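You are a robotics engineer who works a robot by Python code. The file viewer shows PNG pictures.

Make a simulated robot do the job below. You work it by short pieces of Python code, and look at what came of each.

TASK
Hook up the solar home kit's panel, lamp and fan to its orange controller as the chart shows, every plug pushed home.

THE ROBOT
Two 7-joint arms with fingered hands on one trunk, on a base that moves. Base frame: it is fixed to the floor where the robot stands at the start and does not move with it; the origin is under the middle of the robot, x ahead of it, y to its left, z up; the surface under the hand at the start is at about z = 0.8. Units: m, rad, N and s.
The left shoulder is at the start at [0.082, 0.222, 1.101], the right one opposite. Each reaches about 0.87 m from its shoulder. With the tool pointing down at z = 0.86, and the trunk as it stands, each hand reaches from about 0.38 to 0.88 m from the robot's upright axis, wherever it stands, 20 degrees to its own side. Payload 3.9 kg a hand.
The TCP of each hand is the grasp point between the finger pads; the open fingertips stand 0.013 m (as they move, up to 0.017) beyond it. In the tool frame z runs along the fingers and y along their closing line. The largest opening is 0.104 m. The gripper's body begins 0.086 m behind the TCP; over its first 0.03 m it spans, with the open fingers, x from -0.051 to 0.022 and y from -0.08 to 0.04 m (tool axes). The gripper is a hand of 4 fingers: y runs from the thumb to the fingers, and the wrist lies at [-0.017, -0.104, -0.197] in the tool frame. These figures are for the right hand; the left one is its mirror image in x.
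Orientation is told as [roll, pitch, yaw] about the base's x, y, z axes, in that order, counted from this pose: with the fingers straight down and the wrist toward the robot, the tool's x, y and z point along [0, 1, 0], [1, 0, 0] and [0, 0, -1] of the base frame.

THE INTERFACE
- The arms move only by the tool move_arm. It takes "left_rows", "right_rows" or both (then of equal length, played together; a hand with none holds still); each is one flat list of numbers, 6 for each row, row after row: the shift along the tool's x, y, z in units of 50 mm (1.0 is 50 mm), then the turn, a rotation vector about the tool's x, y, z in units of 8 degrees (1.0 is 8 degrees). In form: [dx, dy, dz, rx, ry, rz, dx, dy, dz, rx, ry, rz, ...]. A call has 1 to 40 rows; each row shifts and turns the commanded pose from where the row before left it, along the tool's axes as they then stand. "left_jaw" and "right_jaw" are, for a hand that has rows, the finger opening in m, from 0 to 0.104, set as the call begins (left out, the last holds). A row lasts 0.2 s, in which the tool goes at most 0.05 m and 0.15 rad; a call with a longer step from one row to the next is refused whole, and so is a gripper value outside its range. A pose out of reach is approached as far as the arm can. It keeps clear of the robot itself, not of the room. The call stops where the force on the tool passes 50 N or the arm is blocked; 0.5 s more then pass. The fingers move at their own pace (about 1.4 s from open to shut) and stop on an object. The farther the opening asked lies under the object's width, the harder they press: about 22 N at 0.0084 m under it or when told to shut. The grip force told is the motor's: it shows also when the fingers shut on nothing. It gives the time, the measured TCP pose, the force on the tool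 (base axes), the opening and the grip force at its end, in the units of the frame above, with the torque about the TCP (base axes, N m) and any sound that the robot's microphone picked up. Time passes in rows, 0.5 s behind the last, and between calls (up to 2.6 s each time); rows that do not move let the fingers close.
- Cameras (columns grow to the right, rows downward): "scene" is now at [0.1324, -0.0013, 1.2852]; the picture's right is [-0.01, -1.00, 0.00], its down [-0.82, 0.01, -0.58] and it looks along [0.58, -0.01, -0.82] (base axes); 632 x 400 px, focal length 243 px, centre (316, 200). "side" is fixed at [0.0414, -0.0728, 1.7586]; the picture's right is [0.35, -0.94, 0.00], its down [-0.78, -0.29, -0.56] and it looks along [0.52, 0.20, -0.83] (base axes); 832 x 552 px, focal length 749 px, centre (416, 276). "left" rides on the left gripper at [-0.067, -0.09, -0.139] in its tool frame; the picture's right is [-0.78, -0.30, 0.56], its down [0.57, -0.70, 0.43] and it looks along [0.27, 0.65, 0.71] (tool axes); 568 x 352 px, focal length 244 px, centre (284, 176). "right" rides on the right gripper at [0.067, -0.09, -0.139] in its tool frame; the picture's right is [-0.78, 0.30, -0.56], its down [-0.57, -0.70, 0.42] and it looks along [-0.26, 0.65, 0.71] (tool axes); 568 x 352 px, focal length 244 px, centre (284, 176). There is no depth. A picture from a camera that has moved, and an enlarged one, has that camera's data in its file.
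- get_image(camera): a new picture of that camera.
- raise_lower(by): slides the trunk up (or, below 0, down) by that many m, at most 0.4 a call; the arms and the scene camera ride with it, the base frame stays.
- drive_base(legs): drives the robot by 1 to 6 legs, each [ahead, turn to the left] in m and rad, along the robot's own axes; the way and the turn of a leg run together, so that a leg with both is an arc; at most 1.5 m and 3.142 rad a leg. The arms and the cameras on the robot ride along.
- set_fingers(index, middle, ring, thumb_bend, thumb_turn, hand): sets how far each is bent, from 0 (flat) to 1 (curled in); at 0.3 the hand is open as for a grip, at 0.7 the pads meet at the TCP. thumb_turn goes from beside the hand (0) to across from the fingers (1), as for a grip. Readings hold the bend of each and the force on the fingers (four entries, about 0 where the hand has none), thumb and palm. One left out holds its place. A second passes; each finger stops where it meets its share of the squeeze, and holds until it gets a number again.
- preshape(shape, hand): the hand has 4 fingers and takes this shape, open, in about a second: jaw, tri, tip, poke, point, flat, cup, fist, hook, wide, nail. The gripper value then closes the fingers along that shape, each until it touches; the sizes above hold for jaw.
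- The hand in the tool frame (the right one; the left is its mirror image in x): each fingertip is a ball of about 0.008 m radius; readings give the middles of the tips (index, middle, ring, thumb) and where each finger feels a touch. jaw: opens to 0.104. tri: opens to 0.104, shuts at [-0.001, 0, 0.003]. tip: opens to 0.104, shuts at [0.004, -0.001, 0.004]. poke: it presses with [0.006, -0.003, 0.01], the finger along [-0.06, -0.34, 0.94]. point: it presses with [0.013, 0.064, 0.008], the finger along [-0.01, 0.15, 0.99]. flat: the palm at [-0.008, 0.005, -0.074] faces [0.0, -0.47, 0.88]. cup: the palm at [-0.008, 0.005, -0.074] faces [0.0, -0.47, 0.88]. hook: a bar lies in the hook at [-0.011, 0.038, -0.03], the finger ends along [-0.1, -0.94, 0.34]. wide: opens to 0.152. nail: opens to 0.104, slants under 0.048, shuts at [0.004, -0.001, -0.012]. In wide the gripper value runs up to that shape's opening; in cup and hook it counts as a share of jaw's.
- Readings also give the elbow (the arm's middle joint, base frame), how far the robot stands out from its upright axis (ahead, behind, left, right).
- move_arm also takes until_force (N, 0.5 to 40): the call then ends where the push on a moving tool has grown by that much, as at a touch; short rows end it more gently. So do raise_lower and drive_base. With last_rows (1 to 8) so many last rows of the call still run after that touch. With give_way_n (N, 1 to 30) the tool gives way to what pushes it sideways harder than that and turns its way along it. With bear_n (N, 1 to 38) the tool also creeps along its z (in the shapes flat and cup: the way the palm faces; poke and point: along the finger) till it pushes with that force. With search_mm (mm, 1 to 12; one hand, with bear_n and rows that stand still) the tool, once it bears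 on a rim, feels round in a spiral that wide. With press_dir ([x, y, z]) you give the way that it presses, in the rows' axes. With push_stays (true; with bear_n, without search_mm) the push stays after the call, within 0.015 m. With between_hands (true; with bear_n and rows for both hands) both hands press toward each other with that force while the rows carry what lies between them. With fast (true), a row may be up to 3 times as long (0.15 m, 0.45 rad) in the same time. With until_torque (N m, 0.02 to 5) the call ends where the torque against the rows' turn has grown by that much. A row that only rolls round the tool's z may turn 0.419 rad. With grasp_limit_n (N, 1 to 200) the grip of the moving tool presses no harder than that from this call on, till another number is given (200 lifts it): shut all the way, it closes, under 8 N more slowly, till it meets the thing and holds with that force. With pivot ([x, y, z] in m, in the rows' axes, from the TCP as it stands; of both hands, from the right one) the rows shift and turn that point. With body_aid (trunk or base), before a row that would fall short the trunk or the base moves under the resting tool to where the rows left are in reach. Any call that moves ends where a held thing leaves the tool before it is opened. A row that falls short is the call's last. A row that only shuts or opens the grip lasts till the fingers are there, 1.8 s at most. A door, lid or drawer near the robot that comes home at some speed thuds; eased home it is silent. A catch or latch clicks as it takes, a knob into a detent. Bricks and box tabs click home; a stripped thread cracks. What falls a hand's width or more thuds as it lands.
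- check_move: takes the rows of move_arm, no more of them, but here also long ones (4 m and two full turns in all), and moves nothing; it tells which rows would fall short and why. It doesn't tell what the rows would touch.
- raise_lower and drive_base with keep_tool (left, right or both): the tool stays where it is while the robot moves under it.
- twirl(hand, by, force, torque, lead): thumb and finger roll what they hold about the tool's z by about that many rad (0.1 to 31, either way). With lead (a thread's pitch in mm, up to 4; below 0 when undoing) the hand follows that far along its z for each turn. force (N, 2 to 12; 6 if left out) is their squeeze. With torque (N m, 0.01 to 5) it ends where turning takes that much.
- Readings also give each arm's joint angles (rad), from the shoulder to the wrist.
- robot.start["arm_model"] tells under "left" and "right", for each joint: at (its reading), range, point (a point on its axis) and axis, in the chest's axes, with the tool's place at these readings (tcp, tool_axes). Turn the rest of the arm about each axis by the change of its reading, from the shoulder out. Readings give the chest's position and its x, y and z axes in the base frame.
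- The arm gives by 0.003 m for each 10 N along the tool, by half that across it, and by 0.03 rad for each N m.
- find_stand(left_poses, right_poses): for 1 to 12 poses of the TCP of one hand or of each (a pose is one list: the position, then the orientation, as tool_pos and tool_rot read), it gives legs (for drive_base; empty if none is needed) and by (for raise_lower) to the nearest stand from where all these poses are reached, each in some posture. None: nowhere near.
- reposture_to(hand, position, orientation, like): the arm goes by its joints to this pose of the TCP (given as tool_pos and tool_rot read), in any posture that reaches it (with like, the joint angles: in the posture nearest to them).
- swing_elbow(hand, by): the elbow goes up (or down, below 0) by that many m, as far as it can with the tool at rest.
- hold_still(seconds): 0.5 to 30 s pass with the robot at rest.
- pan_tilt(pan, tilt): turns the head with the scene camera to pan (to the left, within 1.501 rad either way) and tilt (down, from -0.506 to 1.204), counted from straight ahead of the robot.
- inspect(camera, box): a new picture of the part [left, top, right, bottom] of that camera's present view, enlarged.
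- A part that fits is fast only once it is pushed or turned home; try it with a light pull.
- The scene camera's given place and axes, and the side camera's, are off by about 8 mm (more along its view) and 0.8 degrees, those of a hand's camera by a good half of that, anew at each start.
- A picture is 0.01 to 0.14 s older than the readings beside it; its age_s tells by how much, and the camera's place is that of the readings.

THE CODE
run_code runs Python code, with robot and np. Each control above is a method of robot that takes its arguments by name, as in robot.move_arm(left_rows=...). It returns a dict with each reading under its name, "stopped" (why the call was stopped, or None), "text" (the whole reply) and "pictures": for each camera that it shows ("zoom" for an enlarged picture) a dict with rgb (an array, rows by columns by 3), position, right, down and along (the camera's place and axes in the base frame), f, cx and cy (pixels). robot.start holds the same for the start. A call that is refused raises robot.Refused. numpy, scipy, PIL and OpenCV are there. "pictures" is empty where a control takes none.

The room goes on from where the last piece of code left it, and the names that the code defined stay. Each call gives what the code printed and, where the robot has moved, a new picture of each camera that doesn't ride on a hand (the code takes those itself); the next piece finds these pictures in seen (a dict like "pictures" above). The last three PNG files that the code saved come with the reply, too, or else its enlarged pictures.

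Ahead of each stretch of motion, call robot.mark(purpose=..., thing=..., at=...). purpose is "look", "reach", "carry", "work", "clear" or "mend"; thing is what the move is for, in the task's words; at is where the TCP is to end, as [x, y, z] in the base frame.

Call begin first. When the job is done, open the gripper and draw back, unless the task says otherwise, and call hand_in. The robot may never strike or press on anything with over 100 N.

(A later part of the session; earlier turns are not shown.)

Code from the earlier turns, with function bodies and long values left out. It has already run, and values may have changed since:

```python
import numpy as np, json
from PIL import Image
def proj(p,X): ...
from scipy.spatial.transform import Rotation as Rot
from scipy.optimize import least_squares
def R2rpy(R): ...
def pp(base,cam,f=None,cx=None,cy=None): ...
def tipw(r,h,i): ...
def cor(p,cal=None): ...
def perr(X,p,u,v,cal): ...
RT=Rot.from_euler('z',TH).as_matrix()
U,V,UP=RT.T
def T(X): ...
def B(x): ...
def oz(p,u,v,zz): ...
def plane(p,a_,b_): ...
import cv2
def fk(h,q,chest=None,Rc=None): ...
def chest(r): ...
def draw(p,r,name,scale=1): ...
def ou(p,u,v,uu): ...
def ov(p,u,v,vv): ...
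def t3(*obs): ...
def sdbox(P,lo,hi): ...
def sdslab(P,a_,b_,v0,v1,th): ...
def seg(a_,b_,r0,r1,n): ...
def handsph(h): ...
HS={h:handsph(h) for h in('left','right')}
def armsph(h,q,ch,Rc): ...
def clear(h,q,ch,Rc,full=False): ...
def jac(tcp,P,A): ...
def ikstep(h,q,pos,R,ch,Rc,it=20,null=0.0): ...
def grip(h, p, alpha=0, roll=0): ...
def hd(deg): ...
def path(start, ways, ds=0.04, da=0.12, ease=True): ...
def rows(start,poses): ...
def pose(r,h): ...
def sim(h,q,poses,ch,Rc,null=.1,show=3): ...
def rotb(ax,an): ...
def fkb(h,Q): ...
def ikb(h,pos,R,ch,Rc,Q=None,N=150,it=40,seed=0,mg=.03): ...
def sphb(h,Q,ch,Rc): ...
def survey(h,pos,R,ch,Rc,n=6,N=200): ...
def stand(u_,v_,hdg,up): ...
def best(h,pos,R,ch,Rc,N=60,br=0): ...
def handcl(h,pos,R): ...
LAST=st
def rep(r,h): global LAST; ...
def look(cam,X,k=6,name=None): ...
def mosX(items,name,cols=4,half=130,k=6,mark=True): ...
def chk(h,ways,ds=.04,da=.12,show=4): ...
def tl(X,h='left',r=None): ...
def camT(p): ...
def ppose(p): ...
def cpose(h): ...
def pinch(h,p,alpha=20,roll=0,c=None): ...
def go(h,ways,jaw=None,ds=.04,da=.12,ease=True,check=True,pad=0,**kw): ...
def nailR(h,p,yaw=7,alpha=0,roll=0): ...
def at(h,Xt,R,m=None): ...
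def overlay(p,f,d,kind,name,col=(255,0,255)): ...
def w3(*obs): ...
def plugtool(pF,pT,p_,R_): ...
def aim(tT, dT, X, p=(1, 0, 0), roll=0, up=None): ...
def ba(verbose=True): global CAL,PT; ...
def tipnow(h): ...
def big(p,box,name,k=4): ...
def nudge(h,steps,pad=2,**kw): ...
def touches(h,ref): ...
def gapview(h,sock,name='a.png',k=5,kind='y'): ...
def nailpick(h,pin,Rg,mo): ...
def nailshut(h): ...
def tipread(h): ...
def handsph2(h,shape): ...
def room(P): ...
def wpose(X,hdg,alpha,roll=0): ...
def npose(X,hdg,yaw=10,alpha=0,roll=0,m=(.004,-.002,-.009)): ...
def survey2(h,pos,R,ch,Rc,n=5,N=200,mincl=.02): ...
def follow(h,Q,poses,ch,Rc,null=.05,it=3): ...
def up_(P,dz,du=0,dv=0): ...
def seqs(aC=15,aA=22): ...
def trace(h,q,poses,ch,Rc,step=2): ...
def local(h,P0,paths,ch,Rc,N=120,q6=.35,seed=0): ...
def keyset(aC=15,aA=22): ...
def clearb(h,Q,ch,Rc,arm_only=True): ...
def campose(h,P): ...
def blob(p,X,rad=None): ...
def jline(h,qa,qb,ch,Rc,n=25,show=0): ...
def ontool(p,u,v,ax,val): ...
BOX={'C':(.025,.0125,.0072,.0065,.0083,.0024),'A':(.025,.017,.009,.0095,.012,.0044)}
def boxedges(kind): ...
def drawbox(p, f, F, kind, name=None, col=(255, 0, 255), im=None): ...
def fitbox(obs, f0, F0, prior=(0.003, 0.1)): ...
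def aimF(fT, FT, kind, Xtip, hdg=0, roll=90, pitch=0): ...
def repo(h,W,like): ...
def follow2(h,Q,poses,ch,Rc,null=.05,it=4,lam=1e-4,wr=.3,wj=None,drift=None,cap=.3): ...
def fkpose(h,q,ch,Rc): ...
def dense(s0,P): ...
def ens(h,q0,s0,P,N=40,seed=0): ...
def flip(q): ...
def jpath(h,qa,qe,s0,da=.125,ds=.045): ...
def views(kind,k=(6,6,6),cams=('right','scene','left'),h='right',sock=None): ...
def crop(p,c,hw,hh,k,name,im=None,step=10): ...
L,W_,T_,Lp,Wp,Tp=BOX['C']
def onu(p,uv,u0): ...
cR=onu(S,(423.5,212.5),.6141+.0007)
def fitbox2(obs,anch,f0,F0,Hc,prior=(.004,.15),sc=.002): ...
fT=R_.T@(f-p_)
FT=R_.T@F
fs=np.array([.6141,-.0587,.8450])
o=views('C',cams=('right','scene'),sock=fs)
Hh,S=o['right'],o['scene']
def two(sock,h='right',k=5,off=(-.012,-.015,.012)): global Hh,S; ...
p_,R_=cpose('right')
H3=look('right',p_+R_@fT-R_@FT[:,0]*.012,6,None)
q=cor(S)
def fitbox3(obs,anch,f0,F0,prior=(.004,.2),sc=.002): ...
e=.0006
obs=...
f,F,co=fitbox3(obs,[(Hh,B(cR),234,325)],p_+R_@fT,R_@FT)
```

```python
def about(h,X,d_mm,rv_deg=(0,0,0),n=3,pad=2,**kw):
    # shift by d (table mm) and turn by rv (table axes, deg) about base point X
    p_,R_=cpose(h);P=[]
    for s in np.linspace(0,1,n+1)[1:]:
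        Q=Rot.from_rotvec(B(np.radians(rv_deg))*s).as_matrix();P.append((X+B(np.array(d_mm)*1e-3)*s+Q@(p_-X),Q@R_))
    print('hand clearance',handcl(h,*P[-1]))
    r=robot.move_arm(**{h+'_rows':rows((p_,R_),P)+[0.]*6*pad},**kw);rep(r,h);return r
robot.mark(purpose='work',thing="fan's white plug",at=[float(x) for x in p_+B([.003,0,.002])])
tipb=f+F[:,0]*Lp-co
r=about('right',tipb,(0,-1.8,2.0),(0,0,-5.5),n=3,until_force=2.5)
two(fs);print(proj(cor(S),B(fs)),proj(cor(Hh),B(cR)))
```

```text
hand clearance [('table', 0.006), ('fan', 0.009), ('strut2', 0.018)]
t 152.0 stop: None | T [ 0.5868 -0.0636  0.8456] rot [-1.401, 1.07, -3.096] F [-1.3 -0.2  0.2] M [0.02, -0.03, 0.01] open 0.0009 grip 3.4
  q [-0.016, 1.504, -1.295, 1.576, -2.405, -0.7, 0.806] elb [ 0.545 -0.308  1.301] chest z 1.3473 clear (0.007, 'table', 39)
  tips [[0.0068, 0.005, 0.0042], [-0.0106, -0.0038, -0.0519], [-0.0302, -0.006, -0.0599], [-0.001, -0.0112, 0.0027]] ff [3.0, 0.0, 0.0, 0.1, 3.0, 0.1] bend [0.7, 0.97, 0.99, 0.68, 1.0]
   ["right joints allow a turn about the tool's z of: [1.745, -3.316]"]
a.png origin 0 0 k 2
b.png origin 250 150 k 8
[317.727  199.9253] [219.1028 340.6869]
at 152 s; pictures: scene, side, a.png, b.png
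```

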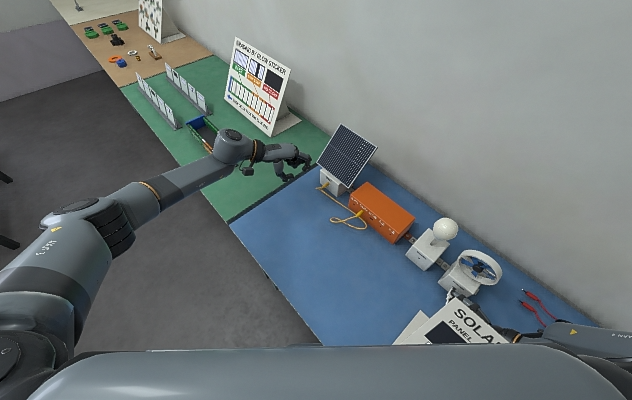

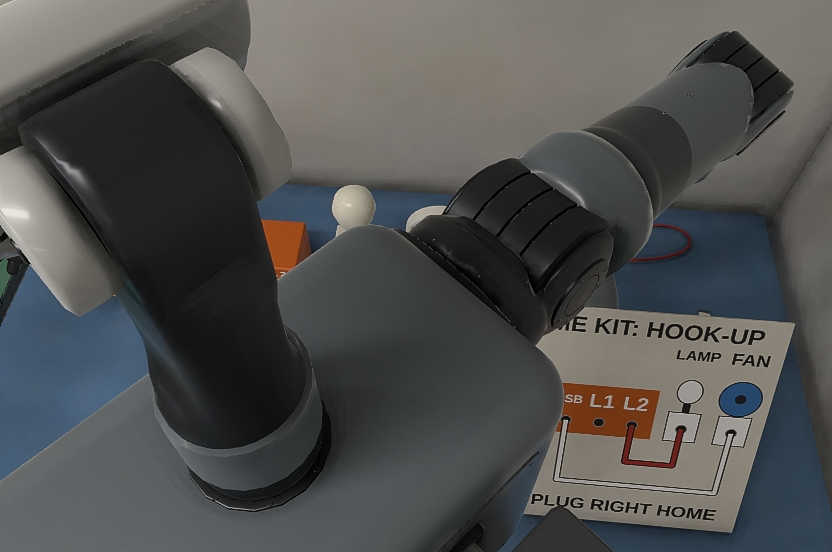

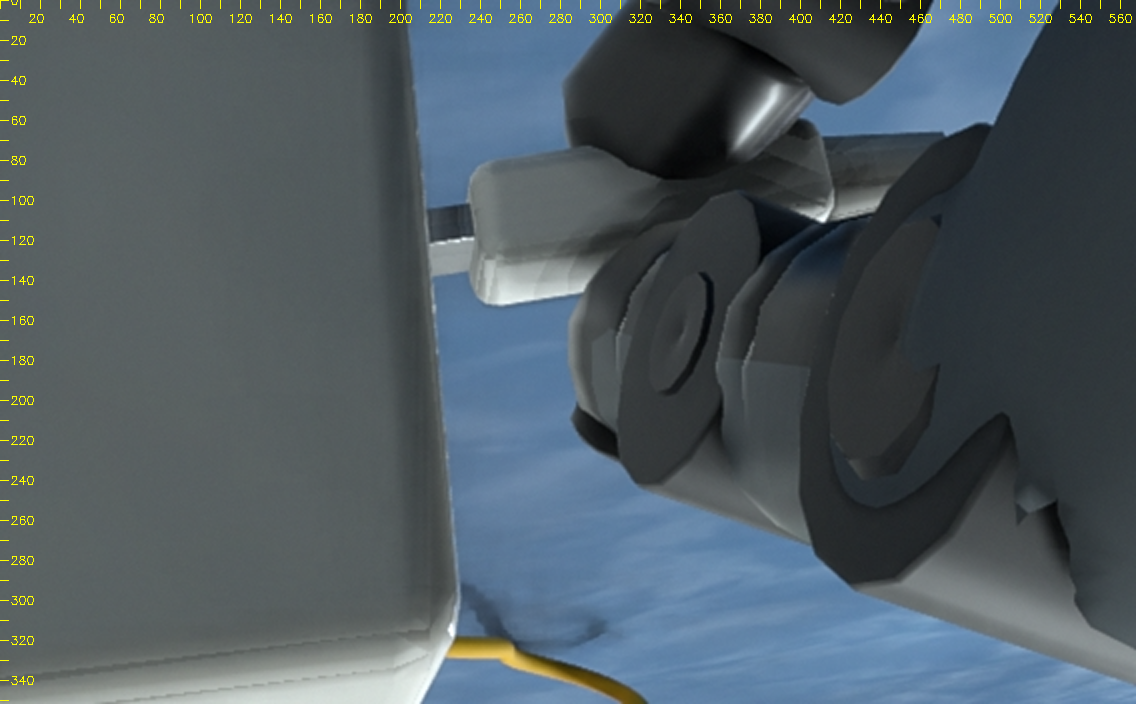

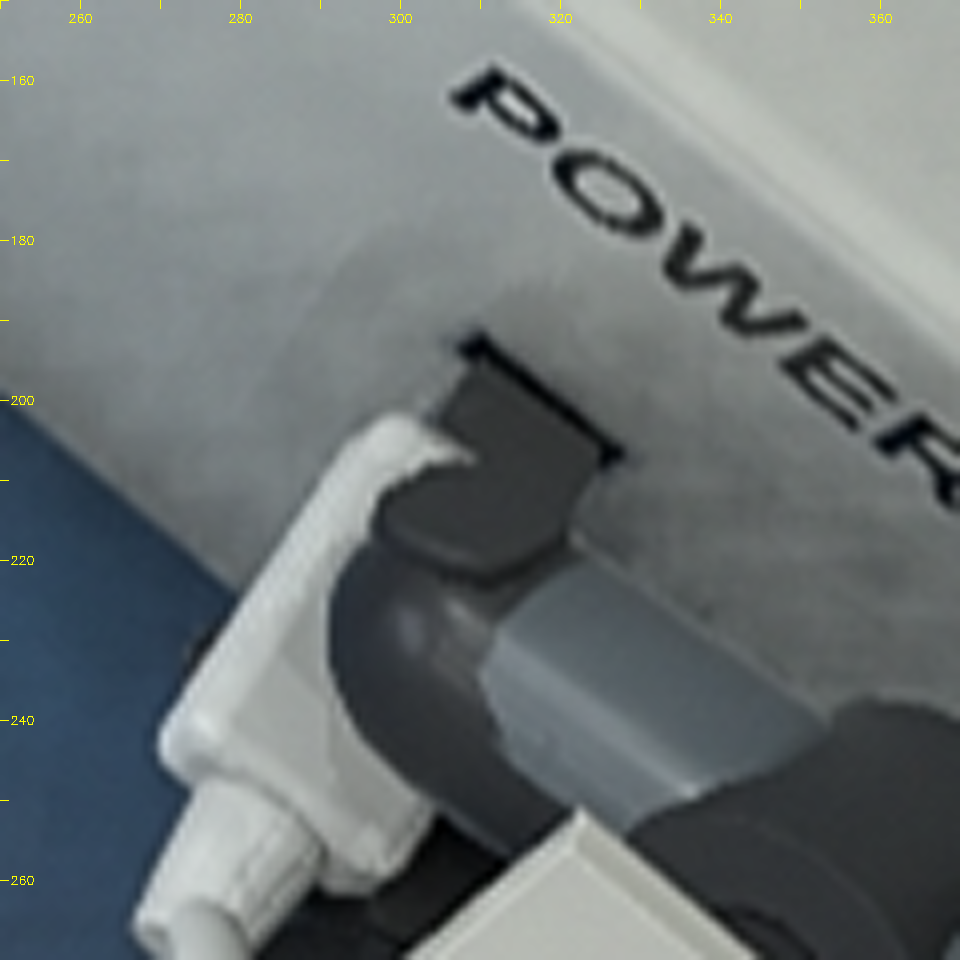

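```python
r=nudge('right',[(1,0,0),(2,0,0),(3,0,0),(4,0,0),(5,0,0),(6,0,0)],pad=2,until_force=3.5)
two(fs);print(proj(cor(S),B(fs)),proj(cor(Hh),B(cR)));print([l for l in LAST['text'].split('\n') if 'touch' in l])
```

```text
t 153.8 stop: None | T [ 0.5899 -0.0633  0.8457] rot [-1.399, 1.068, -3.093] F [-4.1 -1.4 -1.1] M [-0.01, 0.01, 0.0] open 0.0 grip 6.8
  q [-0.007, 1.504, -1.299, 1.569, -2.416, -0.7, 0.824] elb [ 0.546 -0.307  1.301] chest z 1.3473 clear (0.006, 'table', 39)
  tips [[0.0068, 0.005, 0.0042], [-0.0106, -0.0018, -0.056], [-0.0308, -0.004, -0.0639], [-0.002, -0.0093, 0.0018]] ff [7.1, 0.0, 0.1, 0.0, 6.6, 0.0] bend [0.7, 1.0, 1.0, 0.69, 1.0]
   ["right joints allow a turn about the tool's z of: [1.745, -3.316]"]
  moved mm [ 3.9 -0.7 -0.1]
a.png origin 0 0 k 2
b.png origin 250 150 k 8
[317.5428 199.5834] [227.234  337.5433]
['right_touch: [[0.0056, 0.0031, 0.004], -, -, [0.0013, -0.0033, 0.0036]]']
at 154 s; pictures: scene, side, a.png, b.png
```

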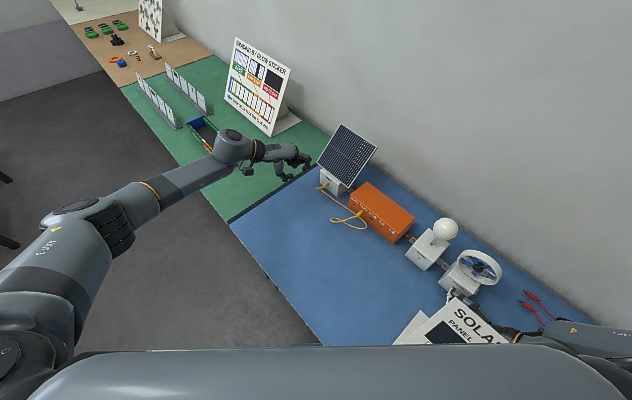

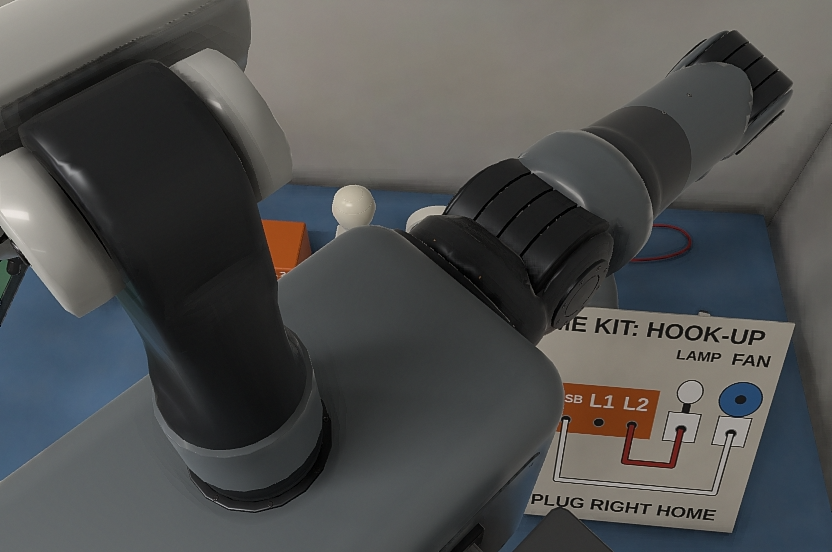

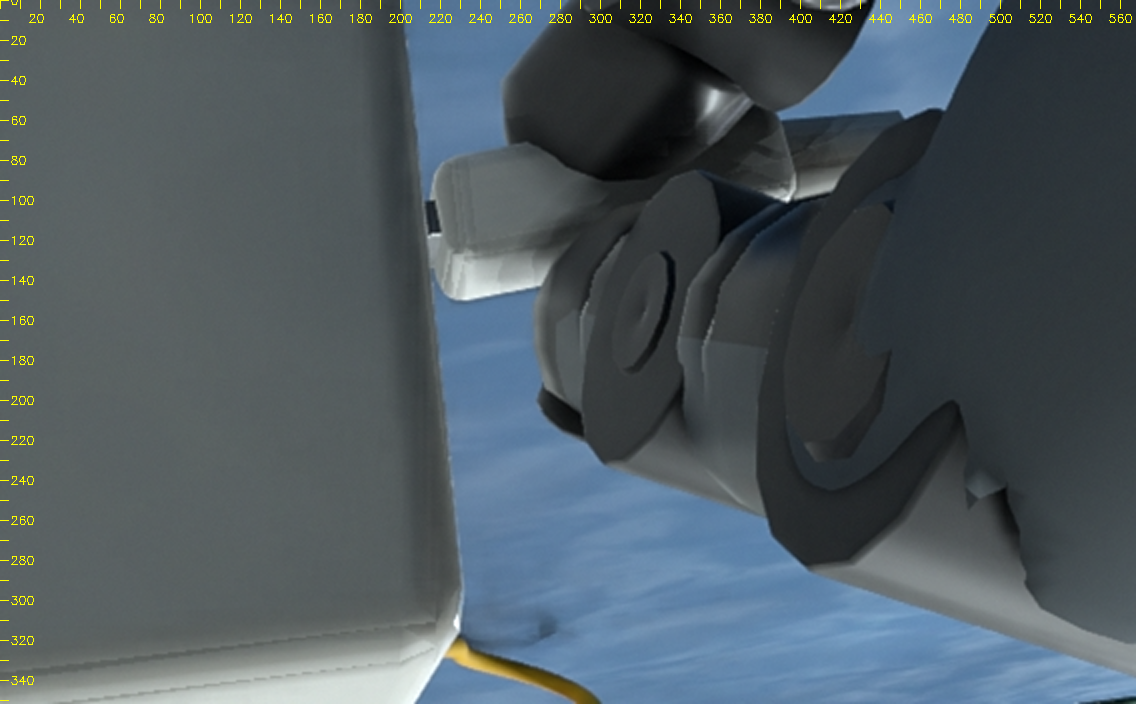

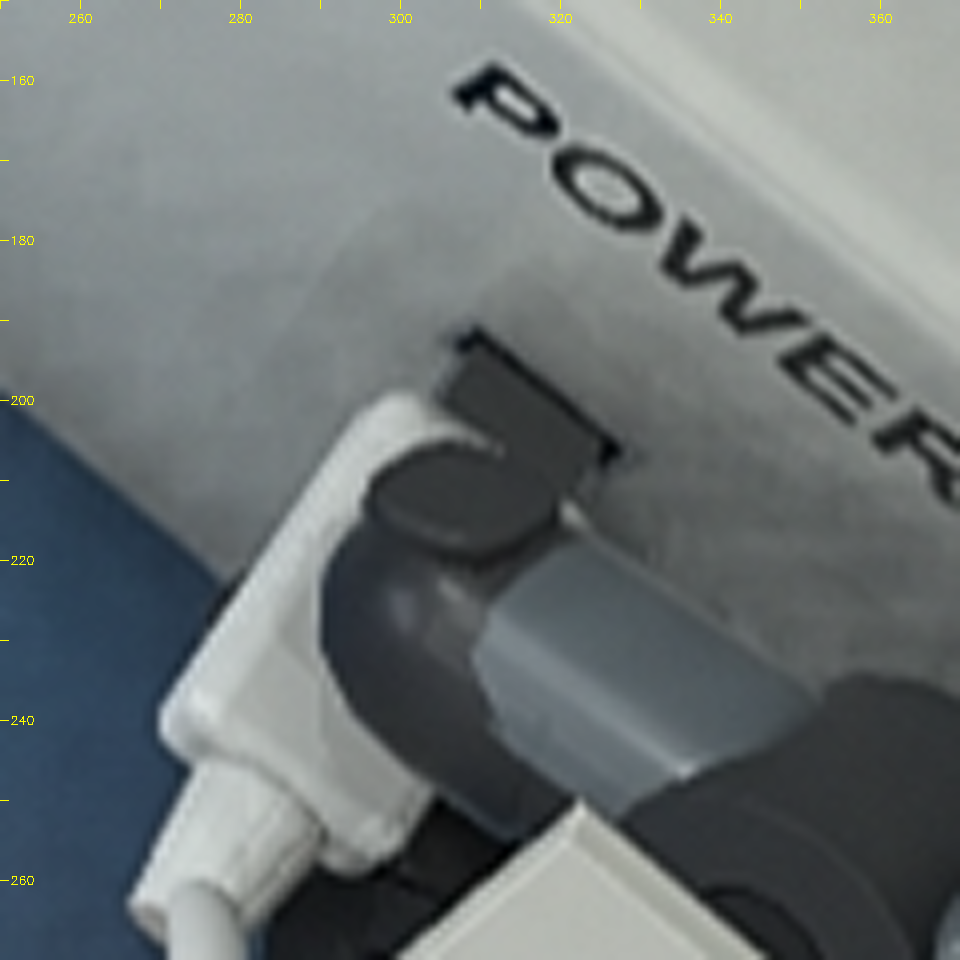

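```python
p_,R_=cpose('right')
obs=[(Hh,(0,W_/2,T_/2),215,79),(Hh,(0,W_/2,-T_/2),221,127),(Hh,(-L,W_/2,T_/2),388,48),(Hh,(-L,W_/2,-T_/2),399,99),(Hh,(0,-W_/2,-T_/2),219,153),
(S,(-e,-W_/2+e,-T_/2+e),300.5,201.5),(S,(-L+e,-W_/2+e,-T_/2+e),275.3,239.5),(S,(-L+e,W_/2-e,-T_/2+e),297.5,255.5),(S,(-e,W_/2-e,-T_/2+e),323,216.5)]
f,F,co=fitbox3(obs,[(Hh,B(cR),221,315)],f+U*.003,F)
print('front rel socket mm',((T(f)-fs)*1e3).round(1),'tip',((T(f+F[:,0]*Lp)-fs)*1e3).round(1),'pinch',((T(f-F[:,0]*.0125)-fs)*1e3).round(1))
for c in ([0.0056,0.0031,0.004],[0.0013,-0.0033,0.0036]): print('contact in plug frame',(F.T@(p_+co+R_@np.array(c)-f)*1e3).round(1))
crop(Hh,(284,176),284,176,2,'a.png',drawbox(Hh,f-co,F,'C'));crop(S,(300,230),50,50,10,'b.png',drawbox(S,f,F,'C'))
```

```text
res [ 0.2 -0.4  1.3  0.2 -0.8  0.9 -0.5 -0.5  0.  -0.3 -0.5 -1.3 -0.2 -0.5  1.   0.8  0.2  0.5 -0.3  0.6] 
sd mm/deg [0.3 0.3 0.4] [1.8 1.2 0.8] cam off [-0.9  2.   1.7] hdg 4.2 pitch 4.0 roll 87.6
front rel socket mm [-7.1  0.3  0.5] tip [-0.6  0.7  0.9] pinch [-19.5  -0.7  -0.4]
contact in plug frame [-14.1   1.1   4. ]
contact in plug frame [-14.1   0.9  -3.8]
a.png origin 0 0 k 2
b.png origin 250 180 k 10
at 154 s; pictures: a.png, b.png
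```

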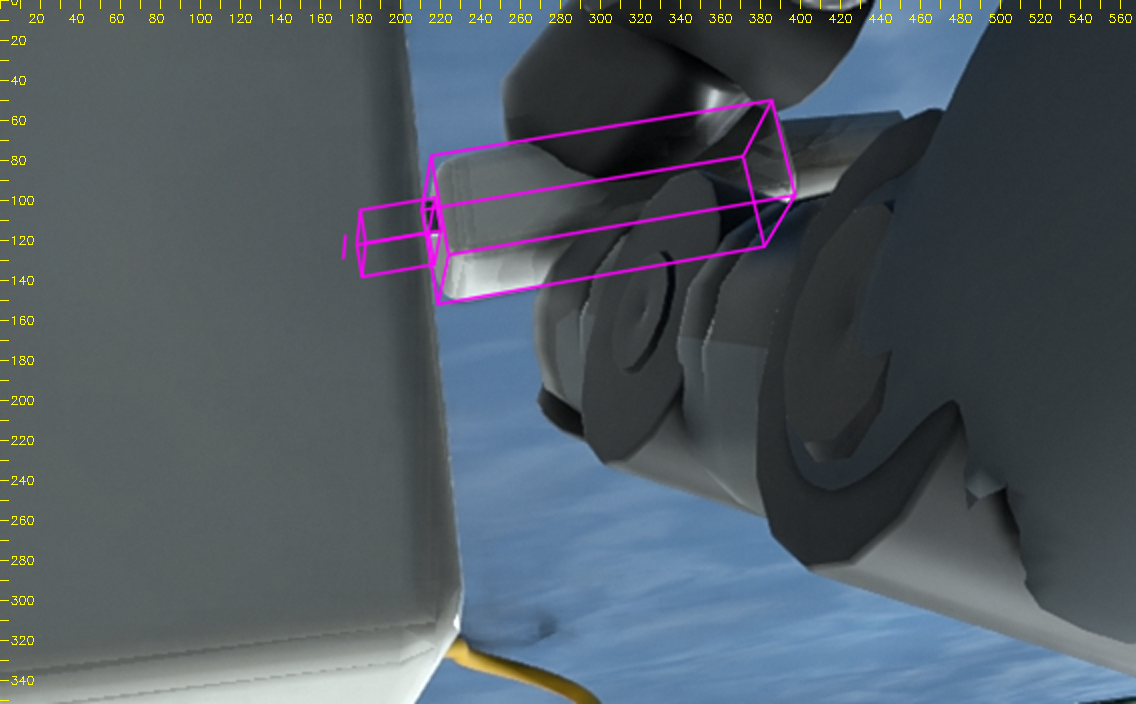

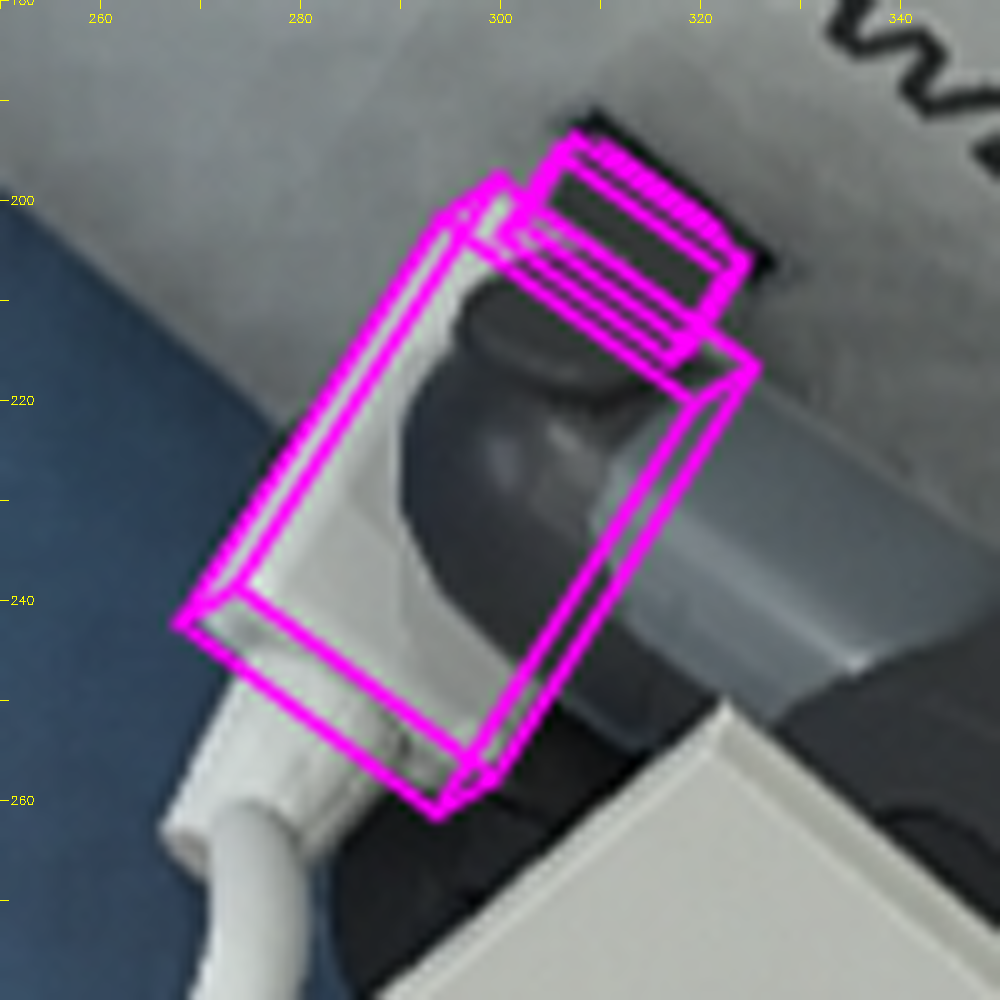

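```python
tipb=f+F[:,0]*Lp-co
r=about('right',tipb,(0,-.6,-.6),(1.0,4,-4),n=3,until_force=4)
two(fs);print(proj(cor(S),B(fs)),proj(cor(Hh),B(cR)));print([l for l in LAST['text'].split('\n') if 'touch' in l])
```

```text
hand clearance [('fan', 0.005), ('table', 0.009), ('strut2', 0.019)]
t 155.1 stop: None | T [ 0.5896 -0.063   0.8463] rot [-1.389, 0.997, 3.132] F [-3.9 -0.1 -0.9] M [-0.03, 0.02, -0.01] open 0.0 grip 6.8
  q [-0.01, 1.506, -1.302, 1.58, -2.381, -0.707, 0.883] elb [ 0.548 -0.308  1.303] chest z 1.3473 clear (0.006, 'fan', 48)
  tips [[0.0068, 0.005, 0.0042], [-0.0106, -0.0018, -0.056], [-0.0308, -0.004, -0.0639], [-0.002, -0.0093, 0.0018]] ff [7.1, 0.0, 0.1, 0.1, 6.9, 0.0] bend [0.7, 1.0, 1.0, 0.69, 1.0]
   ["right joints allow a turn about the tool's z of: [1.745, -3.491]"]
a.png origin 0 0 k 2
b.png origin 250 150 k 8
[317.7715 199.8816] [228.6224 353.9219]
['right_touch: [[0.0061, 0.0035, 0.0036], -, -, [0.0014, -0.0034, 0.0025]]']
at 155 s; pictures: scene, side, a.png, b.png
```

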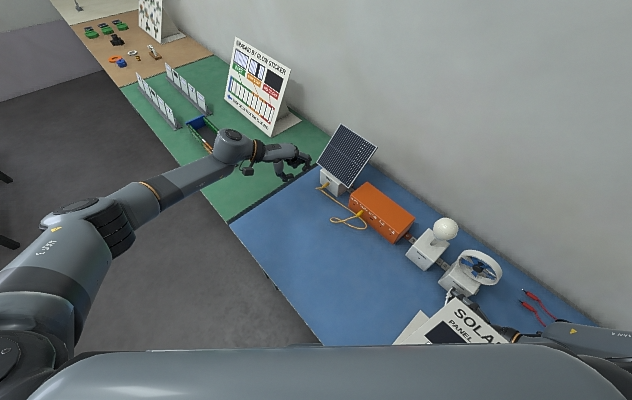

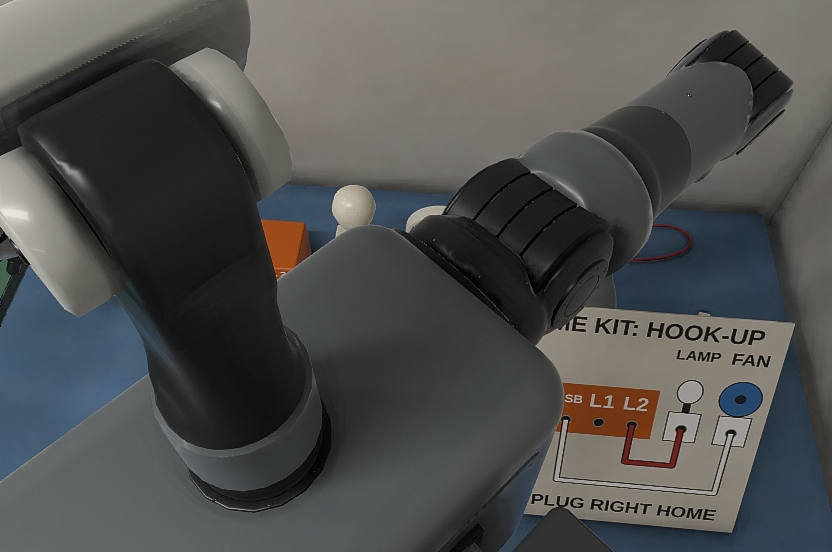

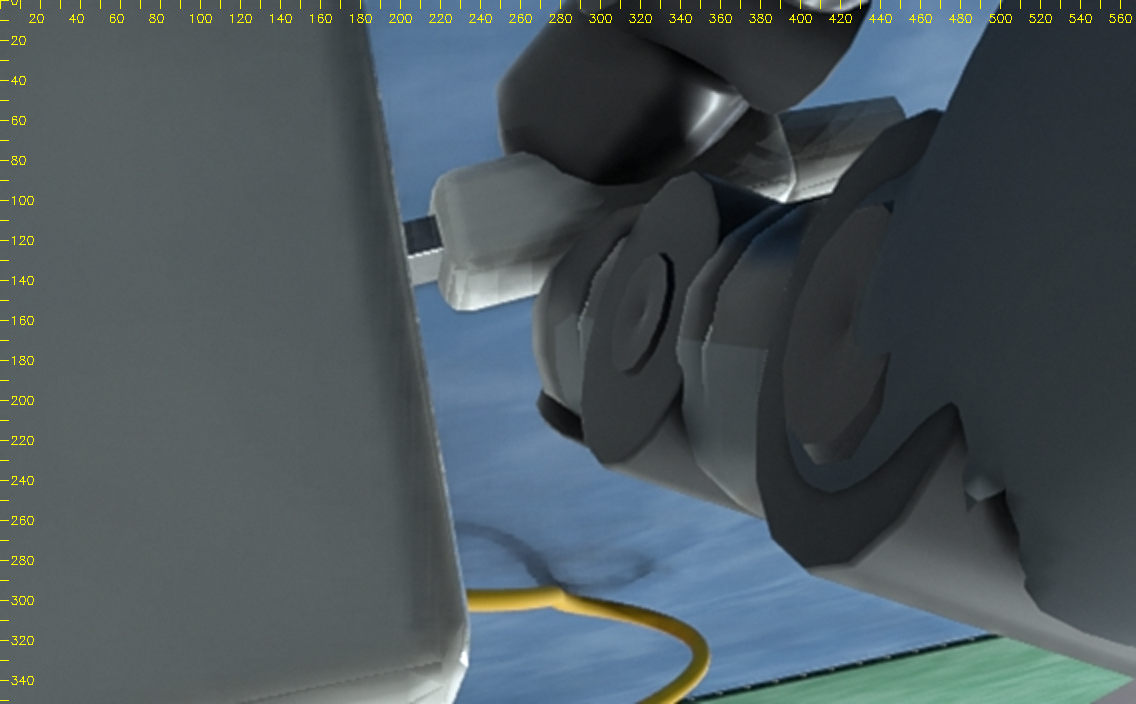

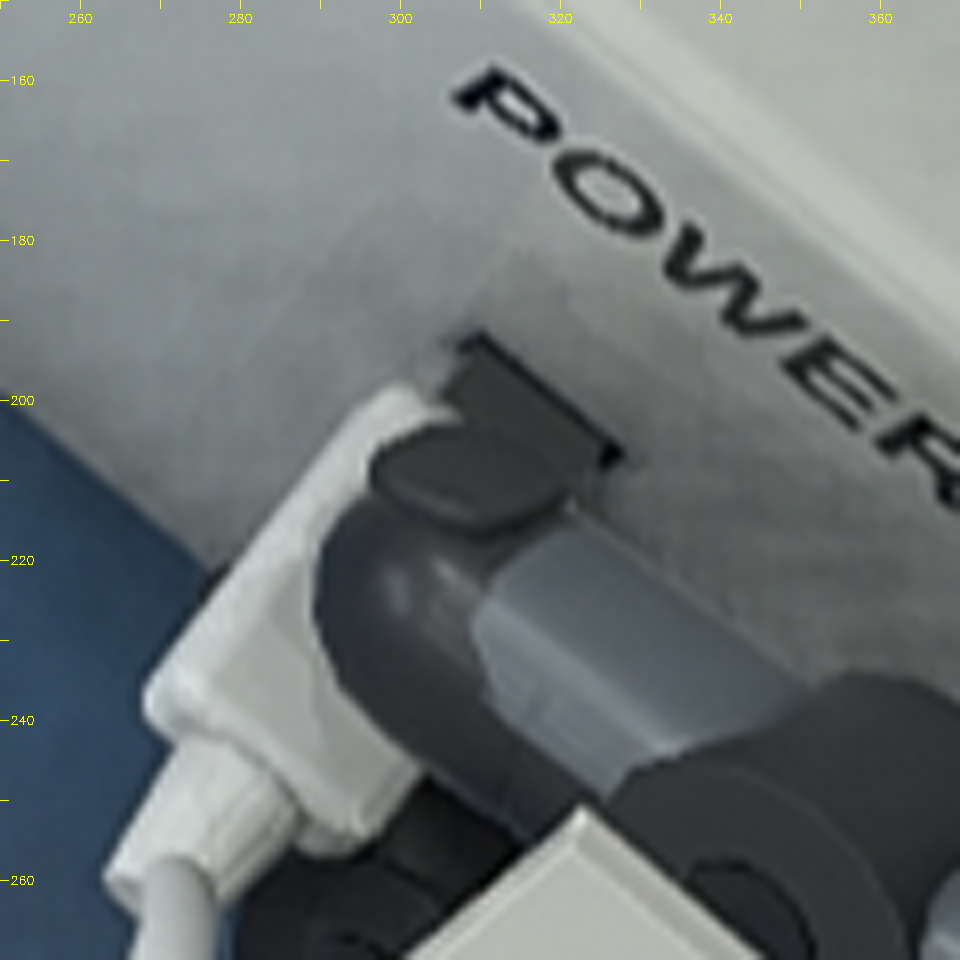

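```python
def avgshot(cam,X,n=6,k=6):
    ps=[look(cam,X,k,None) for _ in range(n)];p=dict(ps[0]);p['rgb']=np.mean([np.asarray(x['rgb'],float) for x in ps],0);return p
def rect(p,X0,e1,e2,r1,r2,k=40,lo=0,hi=160):
    # picture resampled on the plane X0+a*e1+b*e2 (table frame, mm)
    a,b=np.meshgrid(np.arange(r1[0]*k,r1[1]*k)/k,np.arange(r2[0]*k,r2[1]*k)/k);q=cor(p)
    P=(np.array(X0)+1e-3*(a[...,None]*np.array(e1)+b[...,None]*np.array(e2))).reshape(-1,3)@np.array([B(x) for x in np.eye(3)])-np.array(q['position'])
    z=P@np.array(q['along']);x=P@np.array(q['right'])/z*q['f']+q['cx']-.5;y=P@np.array(q['down'])/z*q['f']+q['cy']-.5
    im=cv2.remap(np.asarray(p['rgb'],np.float32),x.reshape(a.shape).astype(np.float32),y.reshape(a.shape).astype(np.float32),cv2.INTER_CUBIC)
    im=np.ascontiguousarray(np.clip((im-lo)/(hi-lo)*255,0,255).astype(np.uint8))
    for t in range(r1[0],r1[1]):
        cv2.line(im,((t-r1[0])*k,0),((t-r1[0])*k,10),(255,255,0),1)
        if t%2==0: cv2.putText(im,str(t),((t-r1[0])*k-5,24),0,.45,(255,255,0),1)
    for t in range(r2[0],r2[1]):
        cv2.line(im,(0,(t-r2[0])*k),(10,(t-r2[0])*k),(255,255,0),1)
        if t%2==0: cv2.putText(im,str(t),(12,(t-r2[0])*k+4),0,.45,(255,255,0),1)
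    return im
SA=avgshot('scene',B(fs))
Image.fromarray(rect(SA,fs,(0,-1,0),(-1,0,0),(-11,11),(-5,14),40)).save('a.png')
Image.fromarray(rect(o['scene'],fs,(0,-1,0),(-1,0,0),(-11,11),(-5,14),40)).save('b.png')
```

```text
at 155 s; pictures: a.png, b.png
```

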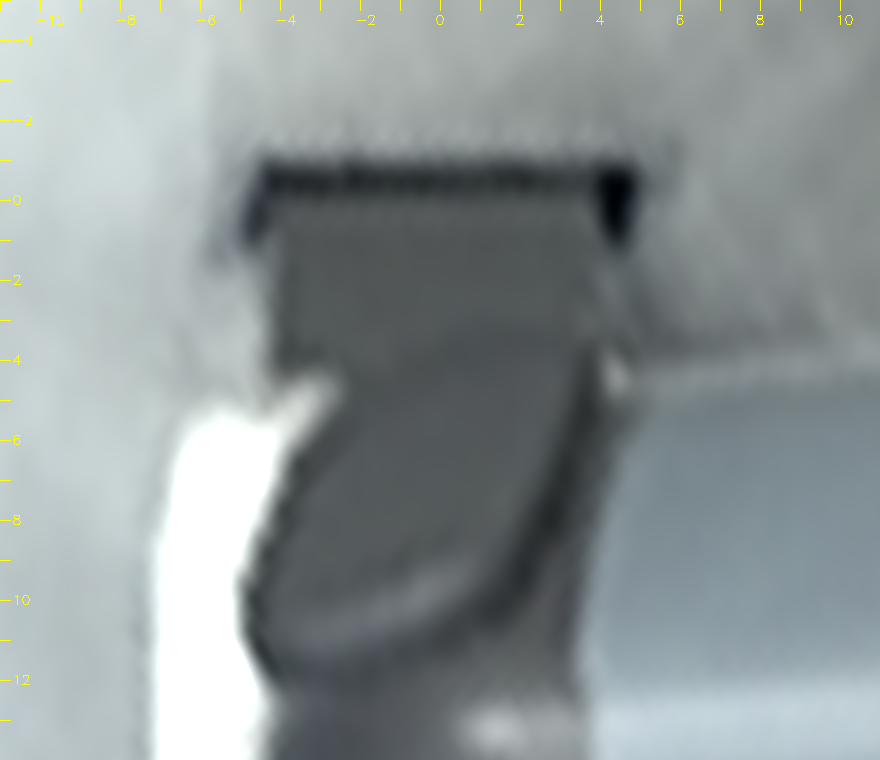

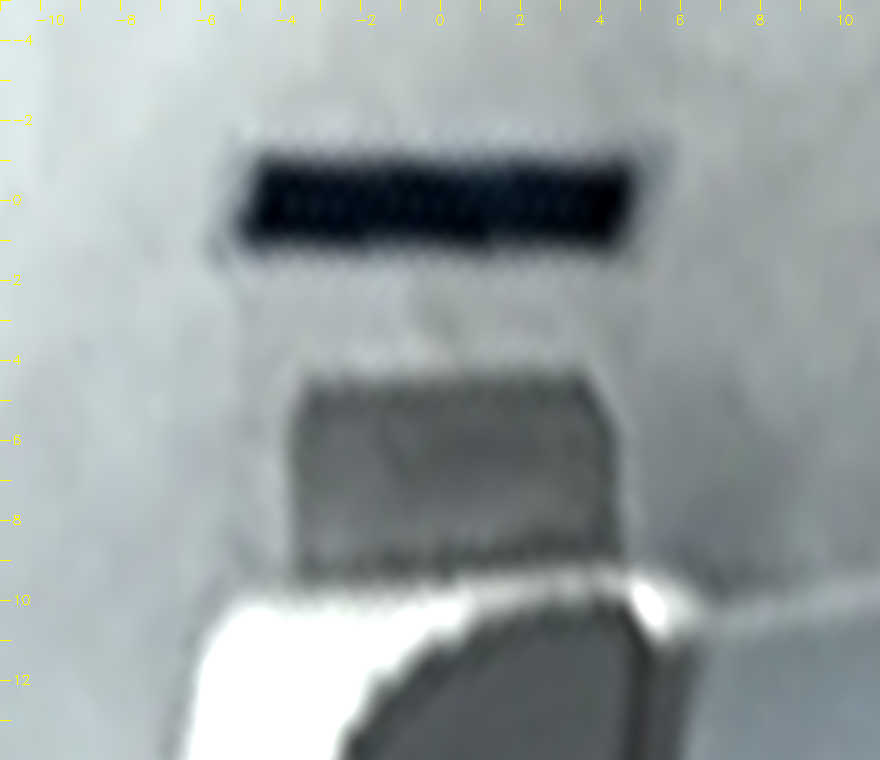

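```python
print([l for l in LAST['text'].split('\n') if 'force' in l and l.startswith('right')])
BOX['C']=(.025,.0125,.0072,.007,.0083,.0024);Lp=.007
p_,R_=cpose('right')
obs=[(Hh,(0,W_/2,T_/2),212.5,88.5),(Hh,(0,W_/2,-T_/2),222,135),(Hh,(-L,W_/2,-T_/2),399,93),(Hh,(0,-W_/2,-T_/2),221,158),
(S,(-e,-W_/2+e,-T_/2+e),299.7,200.5),(S,(-L+e,-W_/2+e,-T_/2+e),272.7,236.3),(S,(-L+e,W_/2-e,-T_/2+e),294,253.5)]
f,F,co=fitbox3(obs,[(Hh,B(cR),226,335)],f,F)
print('front rel socket mm',((T(f)-fs)*1e3).round(1),'tip',((T(f+F[:,0]*Lp)-fs)*1e3).round(1),'pinch',((T(f-F[:,0]*.014)-fs)*1e3).round(1))
crop(Hh,(284,176),284,176,2,'a.png',drawbox(Hh,f-co,F,'C'))
Image.fromarray(rect(SA,fs,(0,-1,0),(-1,0,0),(-16,16),(-5,45),18,60,230)).save('b.png')
```

```text
['right_contact_force: [-3.7, -1.2, -0.9]', 'right_mean force: [-3.37, -1.29, -0.83]', 'right_gripper_force: 6.8', 'right_finger forces: [7.1, 0.0, 0.1, 0.1, 6.9, 0.0]']
res [ 0.4 -0.9  1.5  0.3 -1.1  0.  -0.1 -0.1  0.  -1.4 -0.3 -0.4  1.1  0.6 -0.8  0.9] 
sd mm/deg [0.3 0.4 0.4] [1.8 1.3 1. ] cam off [-0.4  0.4  1.5] hdg 1.2 pitch 4.2 roll 87.0
front rel socket mm [-6.9  0.6  0.4] tip [0.1 0.8 0.9] pinch [-20.9   0.3  -0.6]
a.png origin 0 0 k 2
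at 155 s; pictures: a.png, b.png
```

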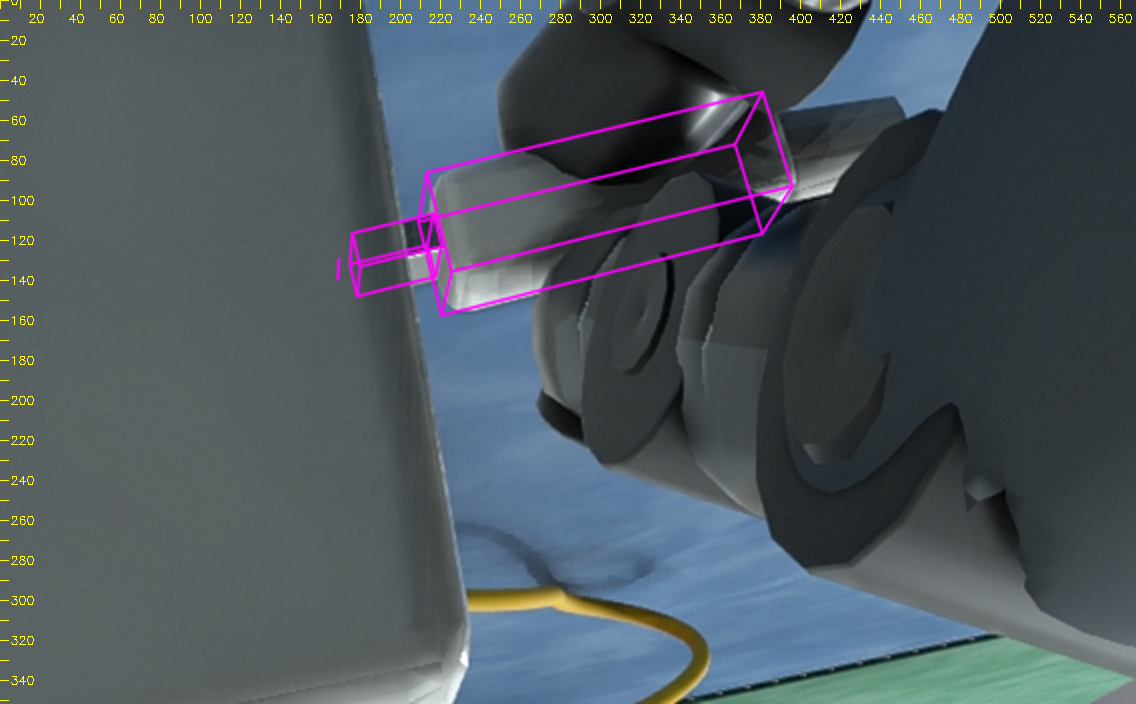

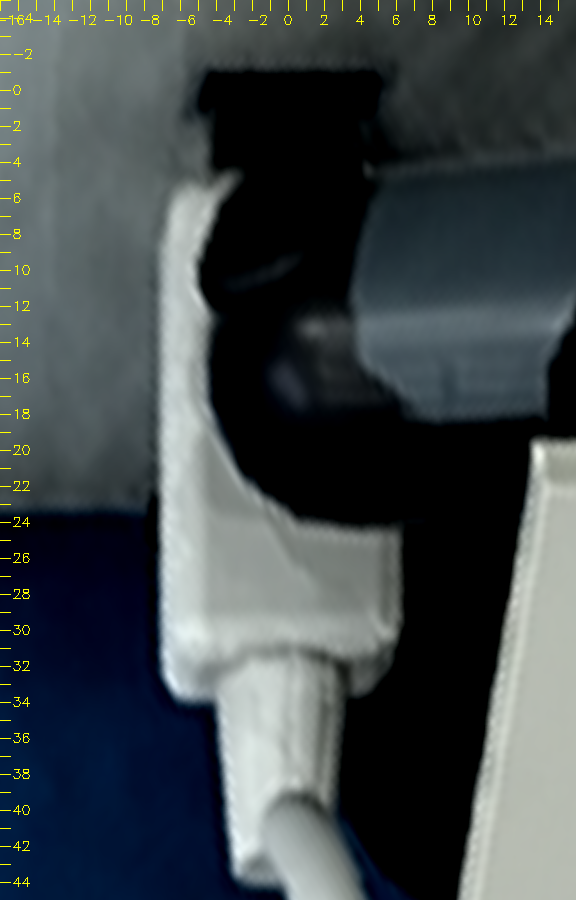

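```python
def st():
    print('mean F',T(LAST['right_mean force']).round(2) if 'right_mean force' in LAST else None,[l for l in LAST['text'].split('\n') if 'touch' in l and l.startswith('right')])
def three(sock,h='right',k=5,off=(-.012,-.015,.012),ln=45):
    global Hh,S
    Hh=look(h,B(sock+np.array(off)),k,None);S=avgshot('scene',B(sock),3)
    crop(Hh,(284,176),284,176,2,'a.png');Image.fromarray(rect(S,sock,(0,-1,0),(-1,0,0),(-16,16),(-6,ln),18,10,215)).save('b.png');st()
r=nudge('right',[(0,0,.7),(0,0,1.4)],pad=6,grasp_limit_n=13,right_jaw=0.)
three(fs)
```

```text
t 156.7 stop: None | T [ 0.5899 -0.0628  0.8459] rot [-1.389, 0.996, 3.133] F [-3.3 -0.8 -3. ] M [-0.08, 0.07, 0.02] open 0.0 grip 13.3
  q [-0.01, 1.513, -1.302, 1.585, -2.379, -0.705, 0.885] elb [ 0.547 -0.307  1.302] chest z 1.3473 clear (0.004, 'fan', 48)
  tips [[0.0071, 0.0048, 0.0051], [-0.0106, -0.0018, -0.056], [-0.0308, -0.004, -0.0639], [-0.0031, -0.0066, 0.0019]] ff [13.7, 0.0, 0.1, 0.0, 10.7, 0.1] bend [0.7, 1.0, 1.0, 0.7, 1.0]
   ["right joints allow a turn about the tool's z of: [1.92, -3.84]"]
  moved mm [ 2.2 -1.1  0.9]
a.png origin 0 0 k 2
mean F [-2.37 -0.83 -2.71] ['right_touch: [[0.0053, 0.0029, 0.0043], -, -, [0.0015, -0.003, 0.0034]]']
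at 157 s; pictures: scene, side, a.png, b.png
```

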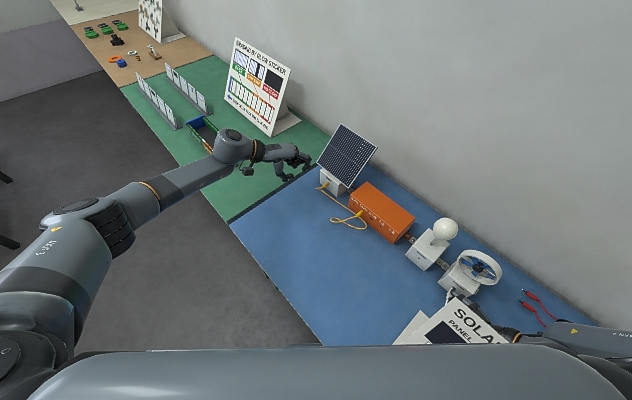

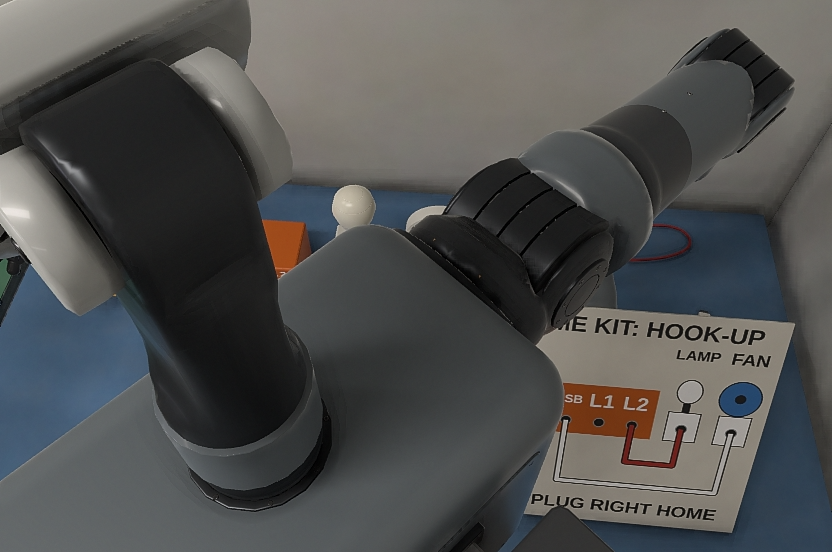

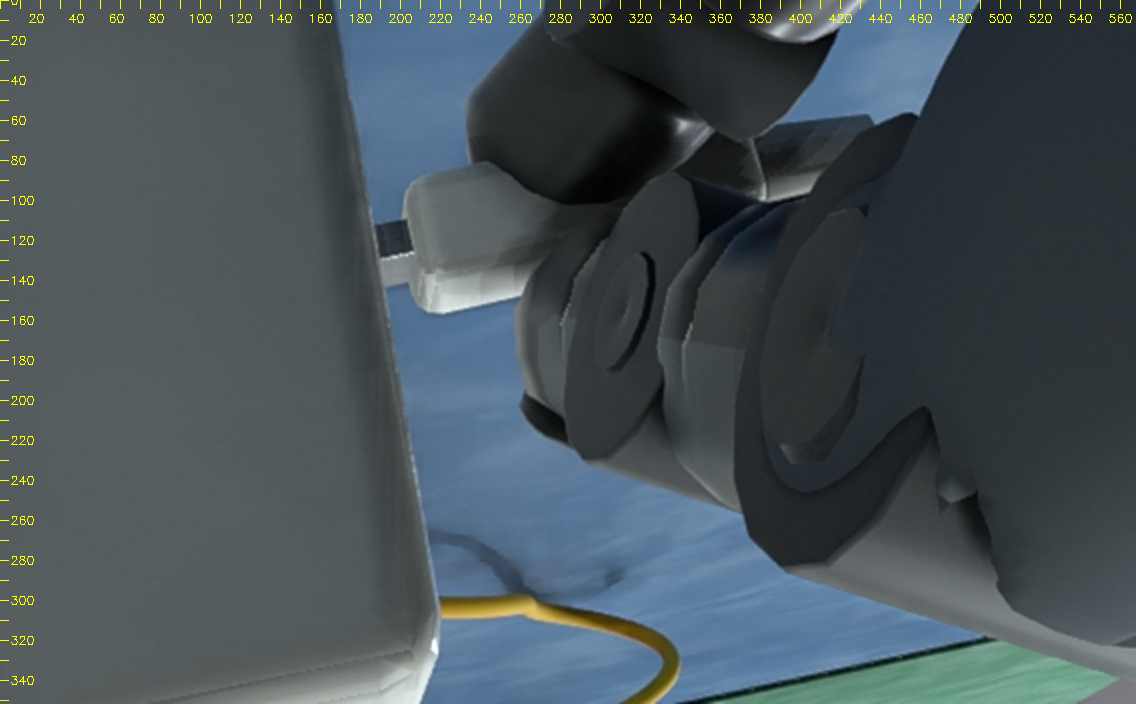

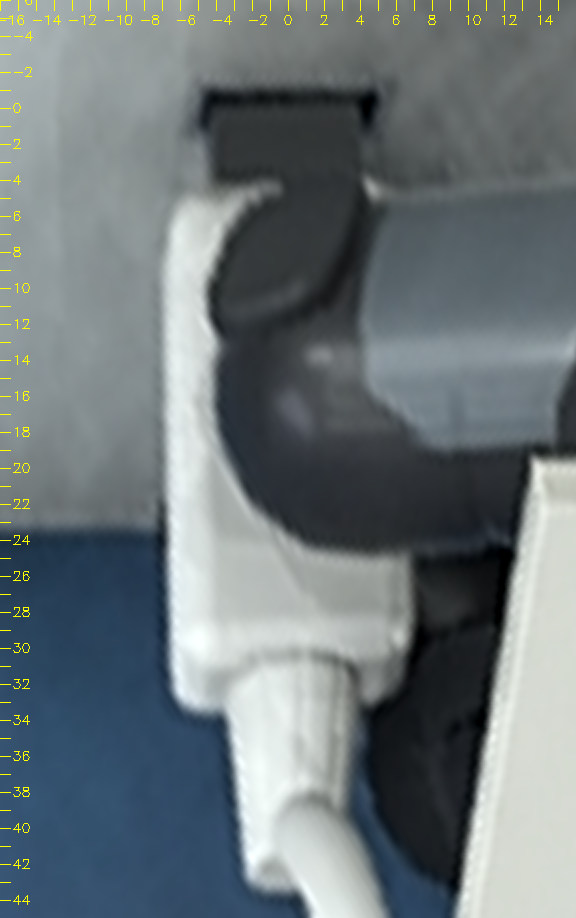

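```python
p_,R_=cpose('right');C_,r_=HS['right'];X=(C_@R_.T+p_)@RT;D=room(X)
for i in np.argsort(D['fan']-r_)[:5]: print(i,C_[i].round(3),r_[i],X[i].round(4),round(D['fan'][i]-r_[i],4))
t=np.array(LAST['right_fingertips']);print('index-thumb',T(R_@(t[0]-t[3]))*1e3,T(p_+R_@t[0]),T(p_+R_@t[3]))
Image.fromarray(np.asarray(robot.get_image(camera='right')['pictures']['right']['rgb'])).resize((1136,704)).save('c.png')
```

```text
29 [ 0.    -0.028 -0.012] 0.0105 [ 0.6013 -0.0787  0.871 ] 0.0027
28 [ 0.001 -0.047 -0.042] 0.013 [ 0.5992 -0.109   0.8895] 0.0081
27 [ 0.008  0.017 -0.012] 0.0095 [ 0.5838 -0.0751  0.829 ] 0.0212
26 [ 0.009  0.026 -0.036] 0.0105 [ 0.5696 -0.0957  0.8233] 0.0344
25 [ 0.003 -0.048 -0.075] 0.017 [ 0.5871 -0.1397  0.8926] 0.0354
index-thumb [  2.9715   0.4364 -15.3369] [ 0.5968 -0.0613  0.838 ] [ 0.5938 -0.0617  0.8533]
at 157 s; pictures: c.png
```

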